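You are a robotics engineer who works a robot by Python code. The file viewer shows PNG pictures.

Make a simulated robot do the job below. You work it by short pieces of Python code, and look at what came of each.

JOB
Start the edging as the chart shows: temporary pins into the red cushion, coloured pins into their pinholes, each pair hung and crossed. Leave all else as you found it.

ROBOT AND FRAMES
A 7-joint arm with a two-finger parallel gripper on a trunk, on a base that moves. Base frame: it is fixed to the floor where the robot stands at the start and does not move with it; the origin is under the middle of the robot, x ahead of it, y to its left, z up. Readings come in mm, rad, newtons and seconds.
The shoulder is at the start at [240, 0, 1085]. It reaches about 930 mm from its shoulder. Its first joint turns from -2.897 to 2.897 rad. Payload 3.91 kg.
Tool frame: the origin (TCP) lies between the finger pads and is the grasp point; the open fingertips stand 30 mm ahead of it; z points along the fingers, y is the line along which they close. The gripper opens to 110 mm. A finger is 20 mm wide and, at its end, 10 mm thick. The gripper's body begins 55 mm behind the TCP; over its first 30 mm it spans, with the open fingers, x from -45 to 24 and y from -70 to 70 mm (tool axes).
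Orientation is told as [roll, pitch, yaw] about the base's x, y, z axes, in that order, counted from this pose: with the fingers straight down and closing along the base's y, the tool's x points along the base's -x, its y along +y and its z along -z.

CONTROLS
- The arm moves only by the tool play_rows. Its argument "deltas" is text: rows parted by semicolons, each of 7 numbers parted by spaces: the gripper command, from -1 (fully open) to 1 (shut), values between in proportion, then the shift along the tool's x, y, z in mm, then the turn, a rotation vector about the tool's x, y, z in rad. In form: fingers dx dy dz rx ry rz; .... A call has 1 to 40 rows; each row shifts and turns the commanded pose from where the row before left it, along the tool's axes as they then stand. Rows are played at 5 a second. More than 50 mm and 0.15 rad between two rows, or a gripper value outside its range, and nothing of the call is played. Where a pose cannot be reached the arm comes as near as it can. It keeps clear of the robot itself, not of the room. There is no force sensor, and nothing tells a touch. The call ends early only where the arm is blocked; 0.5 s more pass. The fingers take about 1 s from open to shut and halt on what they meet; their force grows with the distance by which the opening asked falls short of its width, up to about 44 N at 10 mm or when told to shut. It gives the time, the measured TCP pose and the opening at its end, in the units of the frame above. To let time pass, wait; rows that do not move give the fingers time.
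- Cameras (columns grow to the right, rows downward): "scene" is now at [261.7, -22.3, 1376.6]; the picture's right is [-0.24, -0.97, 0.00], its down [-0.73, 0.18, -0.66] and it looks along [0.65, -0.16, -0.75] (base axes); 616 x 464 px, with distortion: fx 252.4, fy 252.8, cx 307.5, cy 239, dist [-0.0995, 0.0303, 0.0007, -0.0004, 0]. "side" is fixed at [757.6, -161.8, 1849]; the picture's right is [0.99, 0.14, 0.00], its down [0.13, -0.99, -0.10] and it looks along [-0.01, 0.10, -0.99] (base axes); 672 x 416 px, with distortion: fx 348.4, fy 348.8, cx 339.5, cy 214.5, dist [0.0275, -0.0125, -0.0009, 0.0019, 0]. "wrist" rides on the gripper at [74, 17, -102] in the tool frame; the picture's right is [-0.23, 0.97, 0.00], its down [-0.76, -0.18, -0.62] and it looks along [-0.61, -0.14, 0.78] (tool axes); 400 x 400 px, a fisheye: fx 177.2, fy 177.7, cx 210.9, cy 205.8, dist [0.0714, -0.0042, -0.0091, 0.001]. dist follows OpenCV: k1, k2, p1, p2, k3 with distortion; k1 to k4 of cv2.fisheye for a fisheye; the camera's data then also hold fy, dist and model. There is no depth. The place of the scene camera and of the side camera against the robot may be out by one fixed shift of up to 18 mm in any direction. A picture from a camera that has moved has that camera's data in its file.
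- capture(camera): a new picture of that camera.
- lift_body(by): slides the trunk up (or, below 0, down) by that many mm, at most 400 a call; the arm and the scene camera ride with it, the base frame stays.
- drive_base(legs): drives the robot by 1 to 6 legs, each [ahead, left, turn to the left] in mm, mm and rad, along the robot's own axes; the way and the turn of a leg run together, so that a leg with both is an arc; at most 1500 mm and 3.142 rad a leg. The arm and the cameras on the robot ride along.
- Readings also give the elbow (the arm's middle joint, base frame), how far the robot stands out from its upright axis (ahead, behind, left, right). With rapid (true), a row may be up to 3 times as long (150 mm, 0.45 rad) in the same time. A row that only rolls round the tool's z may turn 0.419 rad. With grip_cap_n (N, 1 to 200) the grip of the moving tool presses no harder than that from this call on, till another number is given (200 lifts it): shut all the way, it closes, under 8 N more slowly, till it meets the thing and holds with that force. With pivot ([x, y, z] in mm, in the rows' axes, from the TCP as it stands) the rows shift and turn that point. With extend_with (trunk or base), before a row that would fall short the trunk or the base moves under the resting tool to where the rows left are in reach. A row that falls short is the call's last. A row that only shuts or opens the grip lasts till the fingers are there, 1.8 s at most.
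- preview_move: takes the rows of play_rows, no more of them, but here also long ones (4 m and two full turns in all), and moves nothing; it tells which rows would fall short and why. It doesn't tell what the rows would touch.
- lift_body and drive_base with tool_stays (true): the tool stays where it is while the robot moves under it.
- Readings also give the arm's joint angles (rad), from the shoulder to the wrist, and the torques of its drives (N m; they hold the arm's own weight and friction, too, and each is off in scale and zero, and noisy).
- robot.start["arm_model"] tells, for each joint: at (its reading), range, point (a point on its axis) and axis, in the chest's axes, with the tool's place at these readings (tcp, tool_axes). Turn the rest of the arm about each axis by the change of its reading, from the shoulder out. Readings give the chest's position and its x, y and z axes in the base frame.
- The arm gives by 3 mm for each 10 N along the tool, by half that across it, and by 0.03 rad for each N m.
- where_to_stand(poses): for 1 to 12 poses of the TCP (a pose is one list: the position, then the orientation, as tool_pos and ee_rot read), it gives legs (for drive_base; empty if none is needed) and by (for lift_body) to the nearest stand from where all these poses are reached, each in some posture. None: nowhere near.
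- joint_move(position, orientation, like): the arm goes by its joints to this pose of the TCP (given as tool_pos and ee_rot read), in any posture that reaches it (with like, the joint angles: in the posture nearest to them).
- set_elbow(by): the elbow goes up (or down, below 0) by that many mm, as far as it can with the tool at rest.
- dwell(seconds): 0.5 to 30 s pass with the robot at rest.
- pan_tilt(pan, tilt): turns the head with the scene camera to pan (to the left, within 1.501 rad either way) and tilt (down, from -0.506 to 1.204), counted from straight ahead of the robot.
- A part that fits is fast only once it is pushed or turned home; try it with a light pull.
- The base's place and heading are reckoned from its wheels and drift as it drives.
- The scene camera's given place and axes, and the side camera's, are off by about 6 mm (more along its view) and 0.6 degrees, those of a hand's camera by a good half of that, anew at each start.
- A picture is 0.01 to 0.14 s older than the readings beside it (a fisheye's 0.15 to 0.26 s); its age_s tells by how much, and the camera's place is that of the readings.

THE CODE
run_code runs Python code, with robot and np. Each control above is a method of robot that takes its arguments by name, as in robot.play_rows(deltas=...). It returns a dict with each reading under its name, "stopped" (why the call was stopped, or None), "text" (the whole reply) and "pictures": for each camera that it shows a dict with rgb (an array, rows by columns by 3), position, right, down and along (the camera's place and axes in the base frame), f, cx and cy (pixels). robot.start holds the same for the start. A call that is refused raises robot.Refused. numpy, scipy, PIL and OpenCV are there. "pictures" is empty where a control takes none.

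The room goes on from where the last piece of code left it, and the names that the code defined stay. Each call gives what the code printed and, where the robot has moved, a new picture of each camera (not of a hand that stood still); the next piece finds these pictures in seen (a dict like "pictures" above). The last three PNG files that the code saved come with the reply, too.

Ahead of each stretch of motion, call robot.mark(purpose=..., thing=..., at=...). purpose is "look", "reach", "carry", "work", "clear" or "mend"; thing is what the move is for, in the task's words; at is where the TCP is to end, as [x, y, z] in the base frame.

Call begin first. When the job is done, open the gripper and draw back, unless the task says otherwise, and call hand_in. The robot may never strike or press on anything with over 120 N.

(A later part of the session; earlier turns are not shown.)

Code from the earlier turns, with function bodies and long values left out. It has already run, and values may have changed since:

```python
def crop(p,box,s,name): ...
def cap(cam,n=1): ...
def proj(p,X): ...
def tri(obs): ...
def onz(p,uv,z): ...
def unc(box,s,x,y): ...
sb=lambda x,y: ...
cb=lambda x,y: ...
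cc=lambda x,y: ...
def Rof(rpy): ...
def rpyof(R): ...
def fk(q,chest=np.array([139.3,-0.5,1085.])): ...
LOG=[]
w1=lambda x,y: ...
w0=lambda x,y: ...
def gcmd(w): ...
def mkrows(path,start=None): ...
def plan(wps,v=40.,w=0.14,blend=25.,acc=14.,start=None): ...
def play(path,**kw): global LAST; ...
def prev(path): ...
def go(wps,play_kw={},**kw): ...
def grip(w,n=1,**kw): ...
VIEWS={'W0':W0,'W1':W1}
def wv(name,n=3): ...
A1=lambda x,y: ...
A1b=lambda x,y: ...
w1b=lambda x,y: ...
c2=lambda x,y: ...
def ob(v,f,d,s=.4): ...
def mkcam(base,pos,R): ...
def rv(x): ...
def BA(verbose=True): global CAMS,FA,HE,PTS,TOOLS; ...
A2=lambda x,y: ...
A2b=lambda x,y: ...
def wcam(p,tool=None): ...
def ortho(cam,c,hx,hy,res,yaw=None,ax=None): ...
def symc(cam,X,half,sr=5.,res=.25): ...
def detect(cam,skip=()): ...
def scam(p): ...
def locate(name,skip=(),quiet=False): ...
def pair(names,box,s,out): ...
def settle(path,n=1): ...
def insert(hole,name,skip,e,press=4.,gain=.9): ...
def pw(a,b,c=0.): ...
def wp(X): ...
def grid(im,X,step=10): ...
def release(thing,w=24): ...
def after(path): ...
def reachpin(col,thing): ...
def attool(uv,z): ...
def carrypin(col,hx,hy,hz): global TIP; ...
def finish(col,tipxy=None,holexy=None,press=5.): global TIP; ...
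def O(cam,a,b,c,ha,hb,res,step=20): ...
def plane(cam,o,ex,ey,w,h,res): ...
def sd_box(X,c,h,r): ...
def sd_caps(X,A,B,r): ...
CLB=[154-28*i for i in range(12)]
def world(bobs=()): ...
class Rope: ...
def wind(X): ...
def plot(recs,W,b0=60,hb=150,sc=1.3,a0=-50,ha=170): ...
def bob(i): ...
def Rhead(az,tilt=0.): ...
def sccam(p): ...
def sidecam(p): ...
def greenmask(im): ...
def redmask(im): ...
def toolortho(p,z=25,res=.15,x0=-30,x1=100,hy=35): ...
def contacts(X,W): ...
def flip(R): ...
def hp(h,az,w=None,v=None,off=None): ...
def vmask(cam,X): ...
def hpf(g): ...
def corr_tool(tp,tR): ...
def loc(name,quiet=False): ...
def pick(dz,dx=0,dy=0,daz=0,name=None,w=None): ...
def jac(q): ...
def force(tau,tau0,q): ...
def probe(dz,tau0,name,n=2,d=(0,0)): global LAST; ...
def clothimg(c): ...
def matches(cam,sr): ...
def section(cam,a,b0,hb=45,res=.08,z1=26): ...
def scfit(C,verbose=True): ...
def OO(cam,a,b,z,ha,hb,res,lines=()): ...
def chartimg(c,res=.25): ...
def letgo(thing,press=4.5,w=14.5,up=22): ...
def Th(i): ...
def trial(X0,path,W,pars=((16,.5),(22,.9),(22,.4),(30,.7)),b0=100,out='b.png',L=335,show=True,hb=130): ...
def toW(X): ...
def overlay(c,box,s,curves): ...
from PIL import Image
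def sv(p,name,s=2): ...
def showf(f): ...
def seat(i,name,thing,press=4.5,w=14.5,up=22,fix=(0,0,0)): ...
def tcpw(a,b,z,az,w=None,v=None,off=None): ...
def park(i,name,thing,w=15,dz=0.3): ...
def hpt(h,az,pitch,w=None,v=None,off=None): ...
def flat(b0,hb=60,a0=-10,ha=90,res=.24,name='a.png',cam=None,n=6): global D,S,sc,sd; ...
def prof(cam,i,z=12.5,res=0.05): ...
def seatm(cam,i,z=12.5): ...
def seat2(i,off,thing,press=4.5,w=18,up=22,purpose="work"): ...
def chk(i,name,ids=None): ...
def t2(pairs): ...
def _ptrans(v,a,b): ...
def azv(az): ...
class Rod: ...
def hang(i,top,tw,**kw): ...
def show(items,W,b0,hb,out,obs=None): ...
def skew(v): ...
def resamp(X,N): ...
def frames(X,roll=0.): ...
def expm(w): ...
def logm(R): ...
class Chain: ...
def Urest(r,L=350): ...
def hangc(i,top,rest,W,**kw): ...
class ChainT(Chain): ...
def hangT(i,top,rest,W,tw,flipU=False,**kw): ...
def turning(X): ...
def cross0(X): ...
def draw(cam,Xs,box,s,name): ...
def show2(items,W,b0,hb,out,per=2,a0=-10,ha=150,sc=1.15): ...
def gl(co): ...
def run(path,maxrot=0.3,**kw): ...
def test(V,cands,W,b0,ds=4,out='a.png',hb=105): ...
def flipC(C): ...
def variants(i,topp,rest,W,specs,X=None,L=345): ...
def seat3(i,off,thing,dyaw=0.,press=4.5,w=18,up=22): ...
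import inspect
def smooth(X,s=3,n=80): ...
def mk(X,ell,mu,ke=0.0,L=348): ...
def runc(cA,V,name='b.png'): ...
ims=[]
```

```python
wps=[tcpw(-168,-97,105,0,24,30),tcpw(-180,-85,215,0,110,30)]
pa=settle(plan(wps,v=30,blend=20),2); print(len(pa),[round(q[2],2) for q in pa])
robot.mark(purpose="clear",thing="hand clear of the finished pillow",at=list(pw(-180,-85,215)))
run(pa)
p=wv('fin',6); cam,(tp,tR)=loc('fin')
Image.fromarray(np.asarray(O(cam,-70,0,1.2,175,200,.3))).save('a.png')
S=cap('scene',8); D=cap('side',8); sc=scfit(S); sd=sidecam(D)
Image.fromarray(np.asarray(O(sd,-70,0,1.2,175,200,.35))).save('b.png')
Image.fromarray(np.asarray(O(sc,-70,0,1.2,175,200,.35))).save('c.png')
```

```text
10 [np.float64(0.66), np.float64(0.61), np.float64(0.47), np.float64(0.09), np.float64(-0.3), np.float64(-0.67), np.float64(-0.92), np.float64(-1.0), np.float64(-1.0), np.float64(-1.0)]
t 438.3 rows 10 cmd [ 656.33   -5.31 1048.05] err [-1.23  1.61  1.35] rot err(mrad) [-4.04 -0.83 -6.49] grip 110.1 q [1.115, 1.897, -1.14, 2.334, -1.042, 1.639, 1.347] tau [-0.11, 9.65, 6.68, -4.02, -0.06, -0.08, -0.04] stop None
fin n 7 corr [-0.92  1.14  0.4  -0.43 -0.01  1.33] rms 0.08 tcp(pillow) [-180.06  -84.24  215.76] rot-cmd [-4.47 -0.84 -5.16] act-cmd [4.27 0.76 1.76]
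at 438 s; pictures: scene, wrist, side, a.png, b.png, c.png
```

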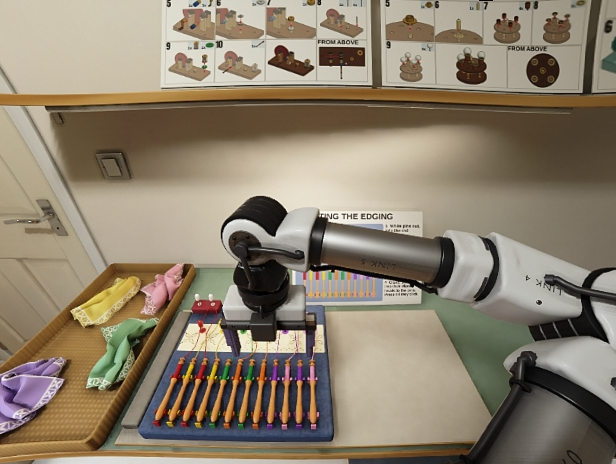

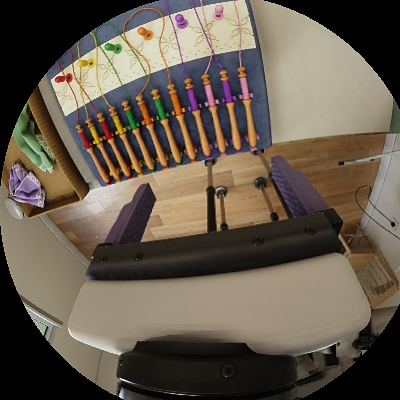

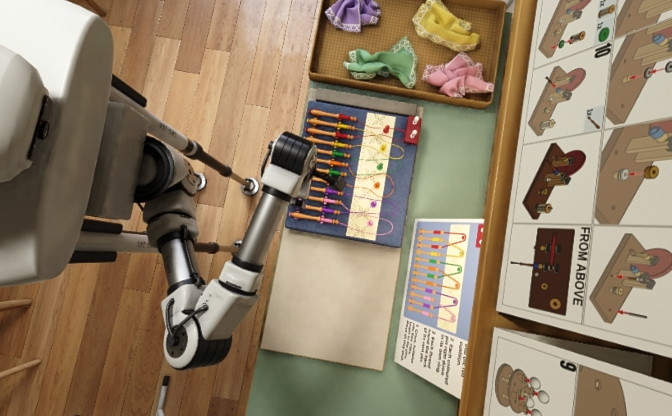

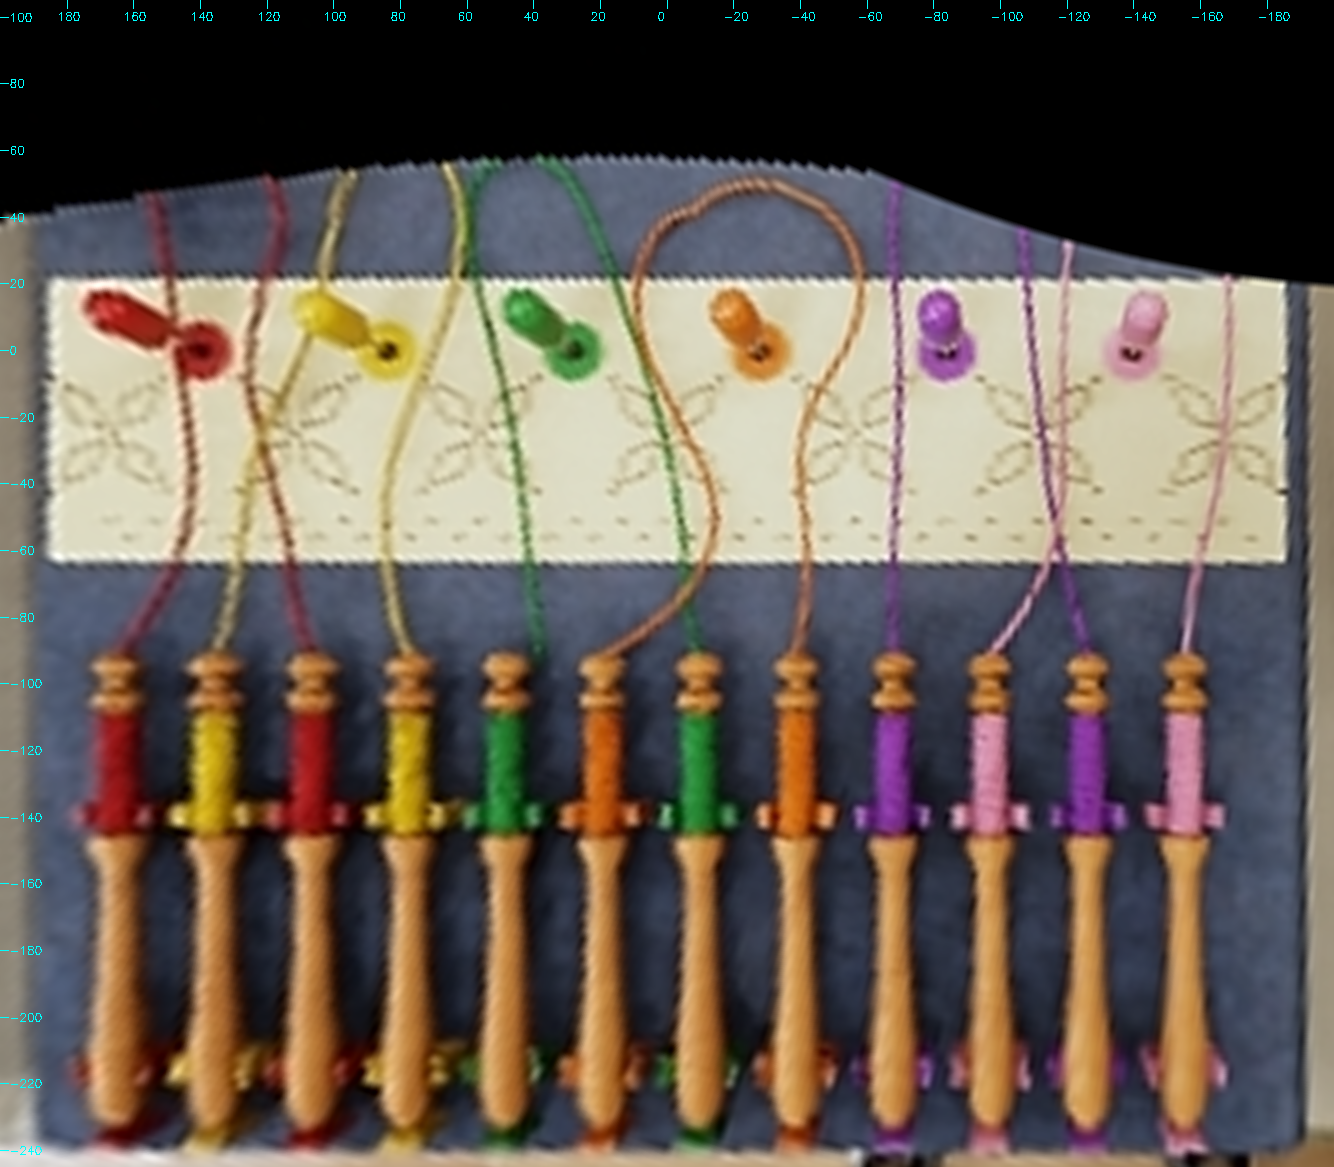

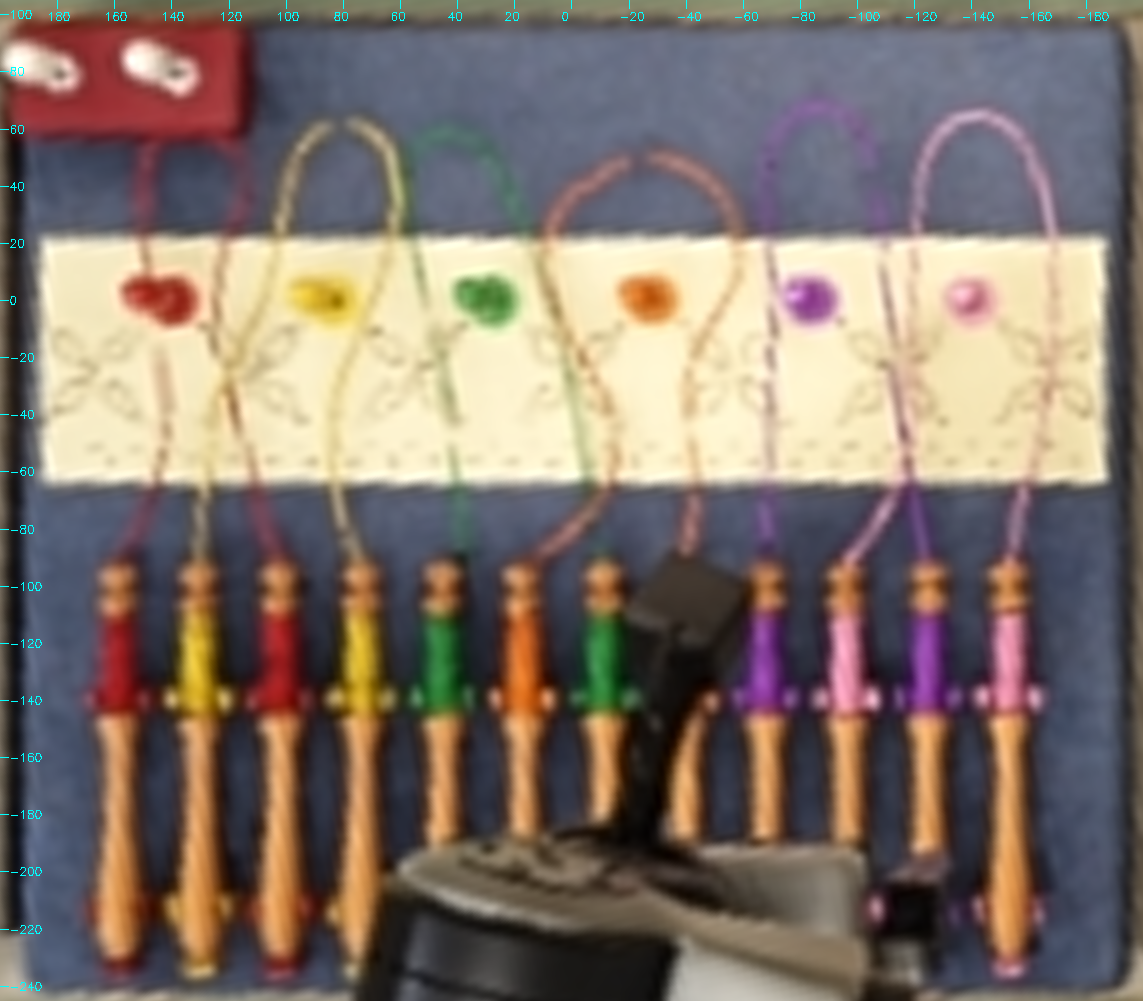

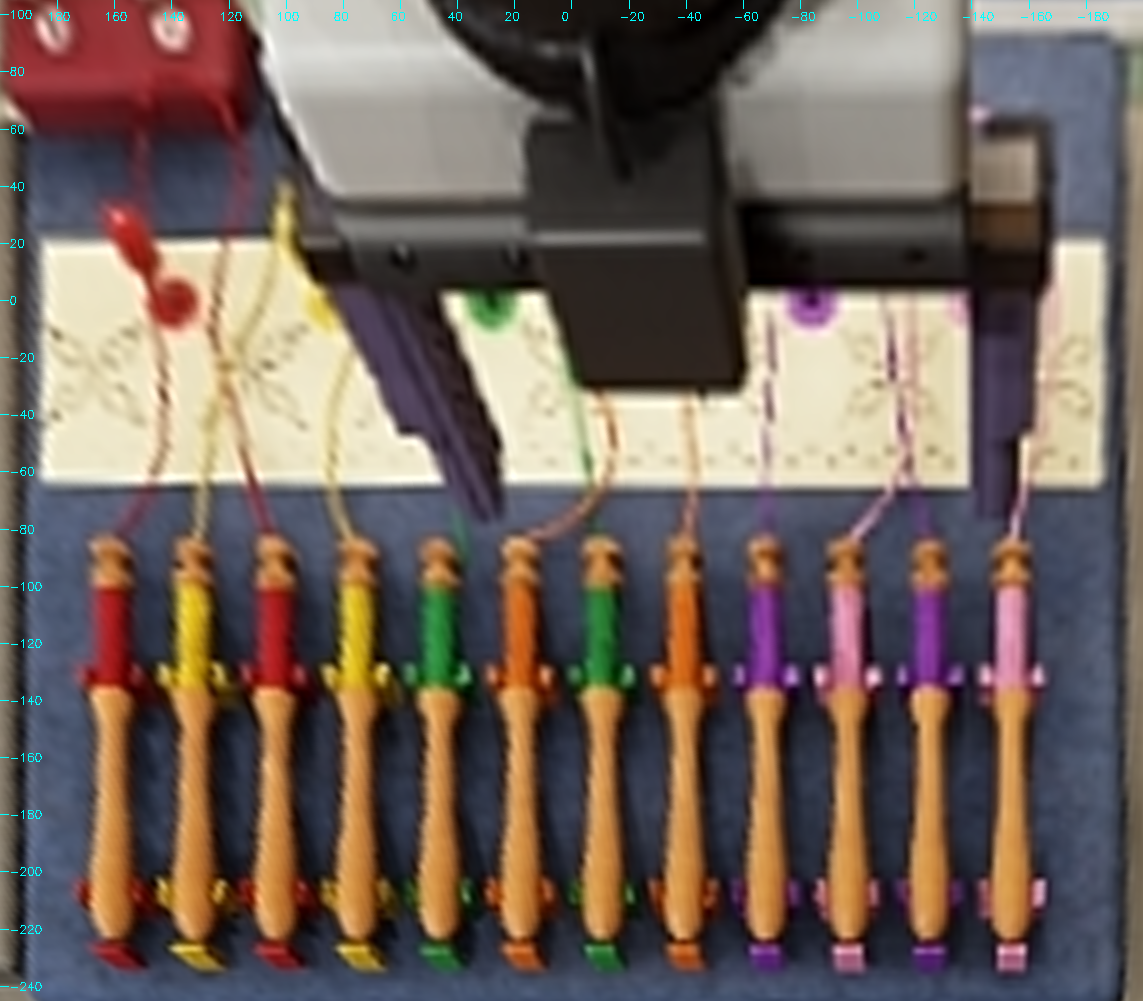

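```python
crop(S,(180,285,250,360),12,'a.png')
crop(VIEWS['pk2m'],(15,70,100,165),10,'b.png')
im0=Image.fromarray(robot.start['pictures']['side']['rgb']); im1=Image.fromarray(D['rgb'])
Image.fromarray(np.vstack([np.array(im0.resize((1176,728),Image.LANCZOS)),np.array(im1.resize((1176,728),Image.LANCZOS))])).save('c.png')
print([(j,float(seatm(cam,j)[0]['groove'])) for j in range(12)])
```

```text
code107:20: RuntimeWarning: invalid value encountered in scalar divide
  ag=(a[g]*ww).sum()/ww.sum()
[(0, nan), (1, nan), (2, nan), (3, nan), (4, nan), (5, -99.97), (6, -99.78), (7, -99.59), (8, -99.97), (9, -100.26), (10, -100.25), (11, -99.92)]
at 438 s; pictures: a.png, b.png, c.png
```

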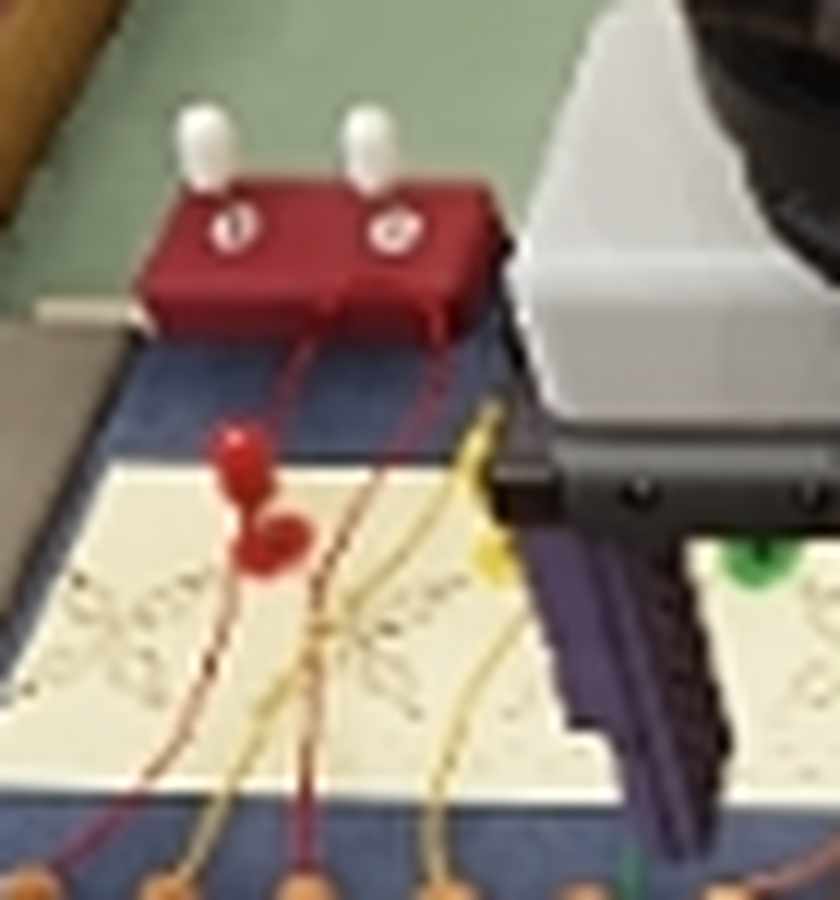

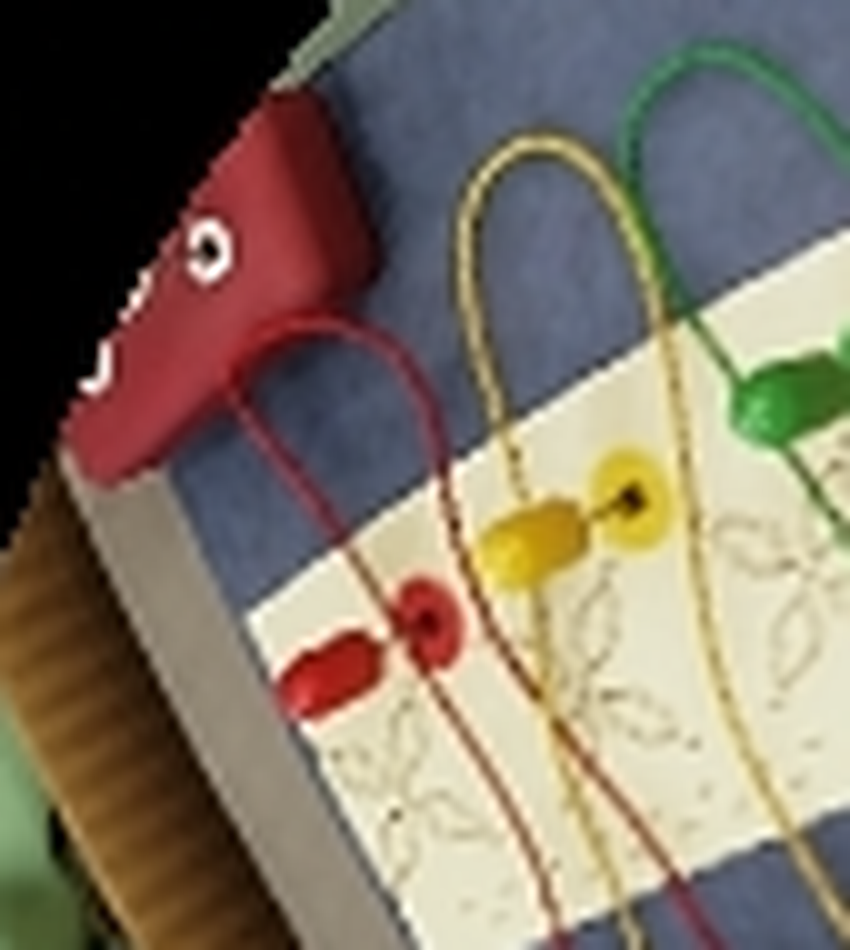

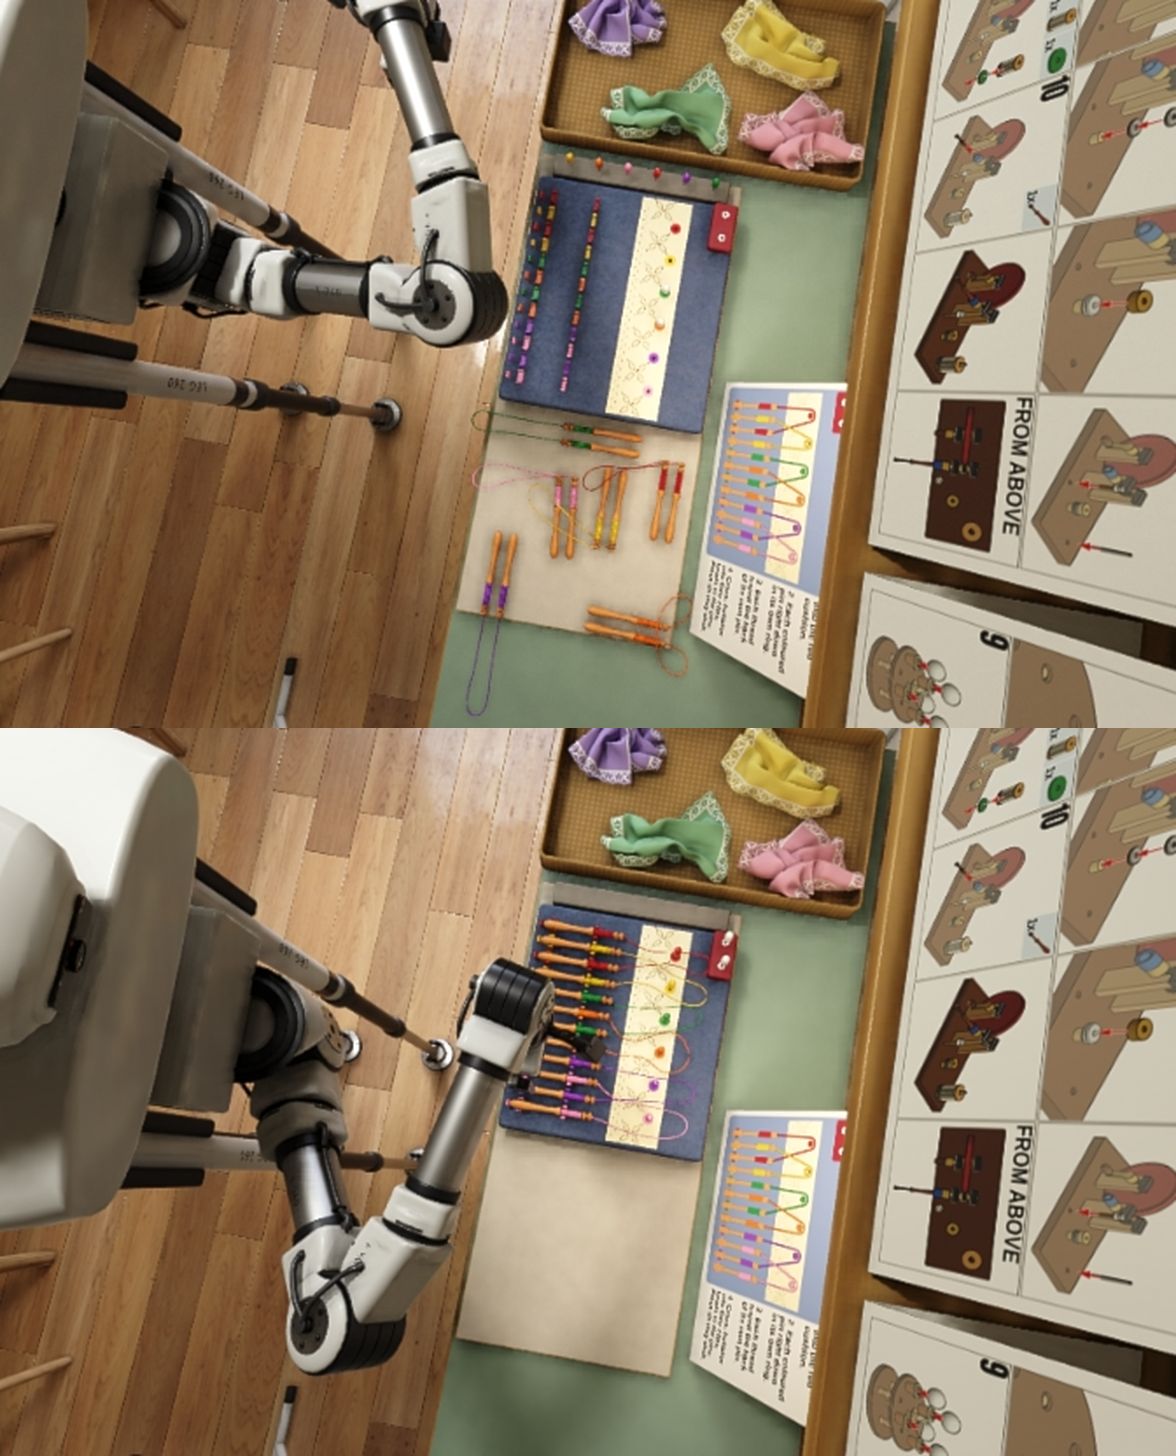

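Request:
hand_in()

```text
Handed in.
```

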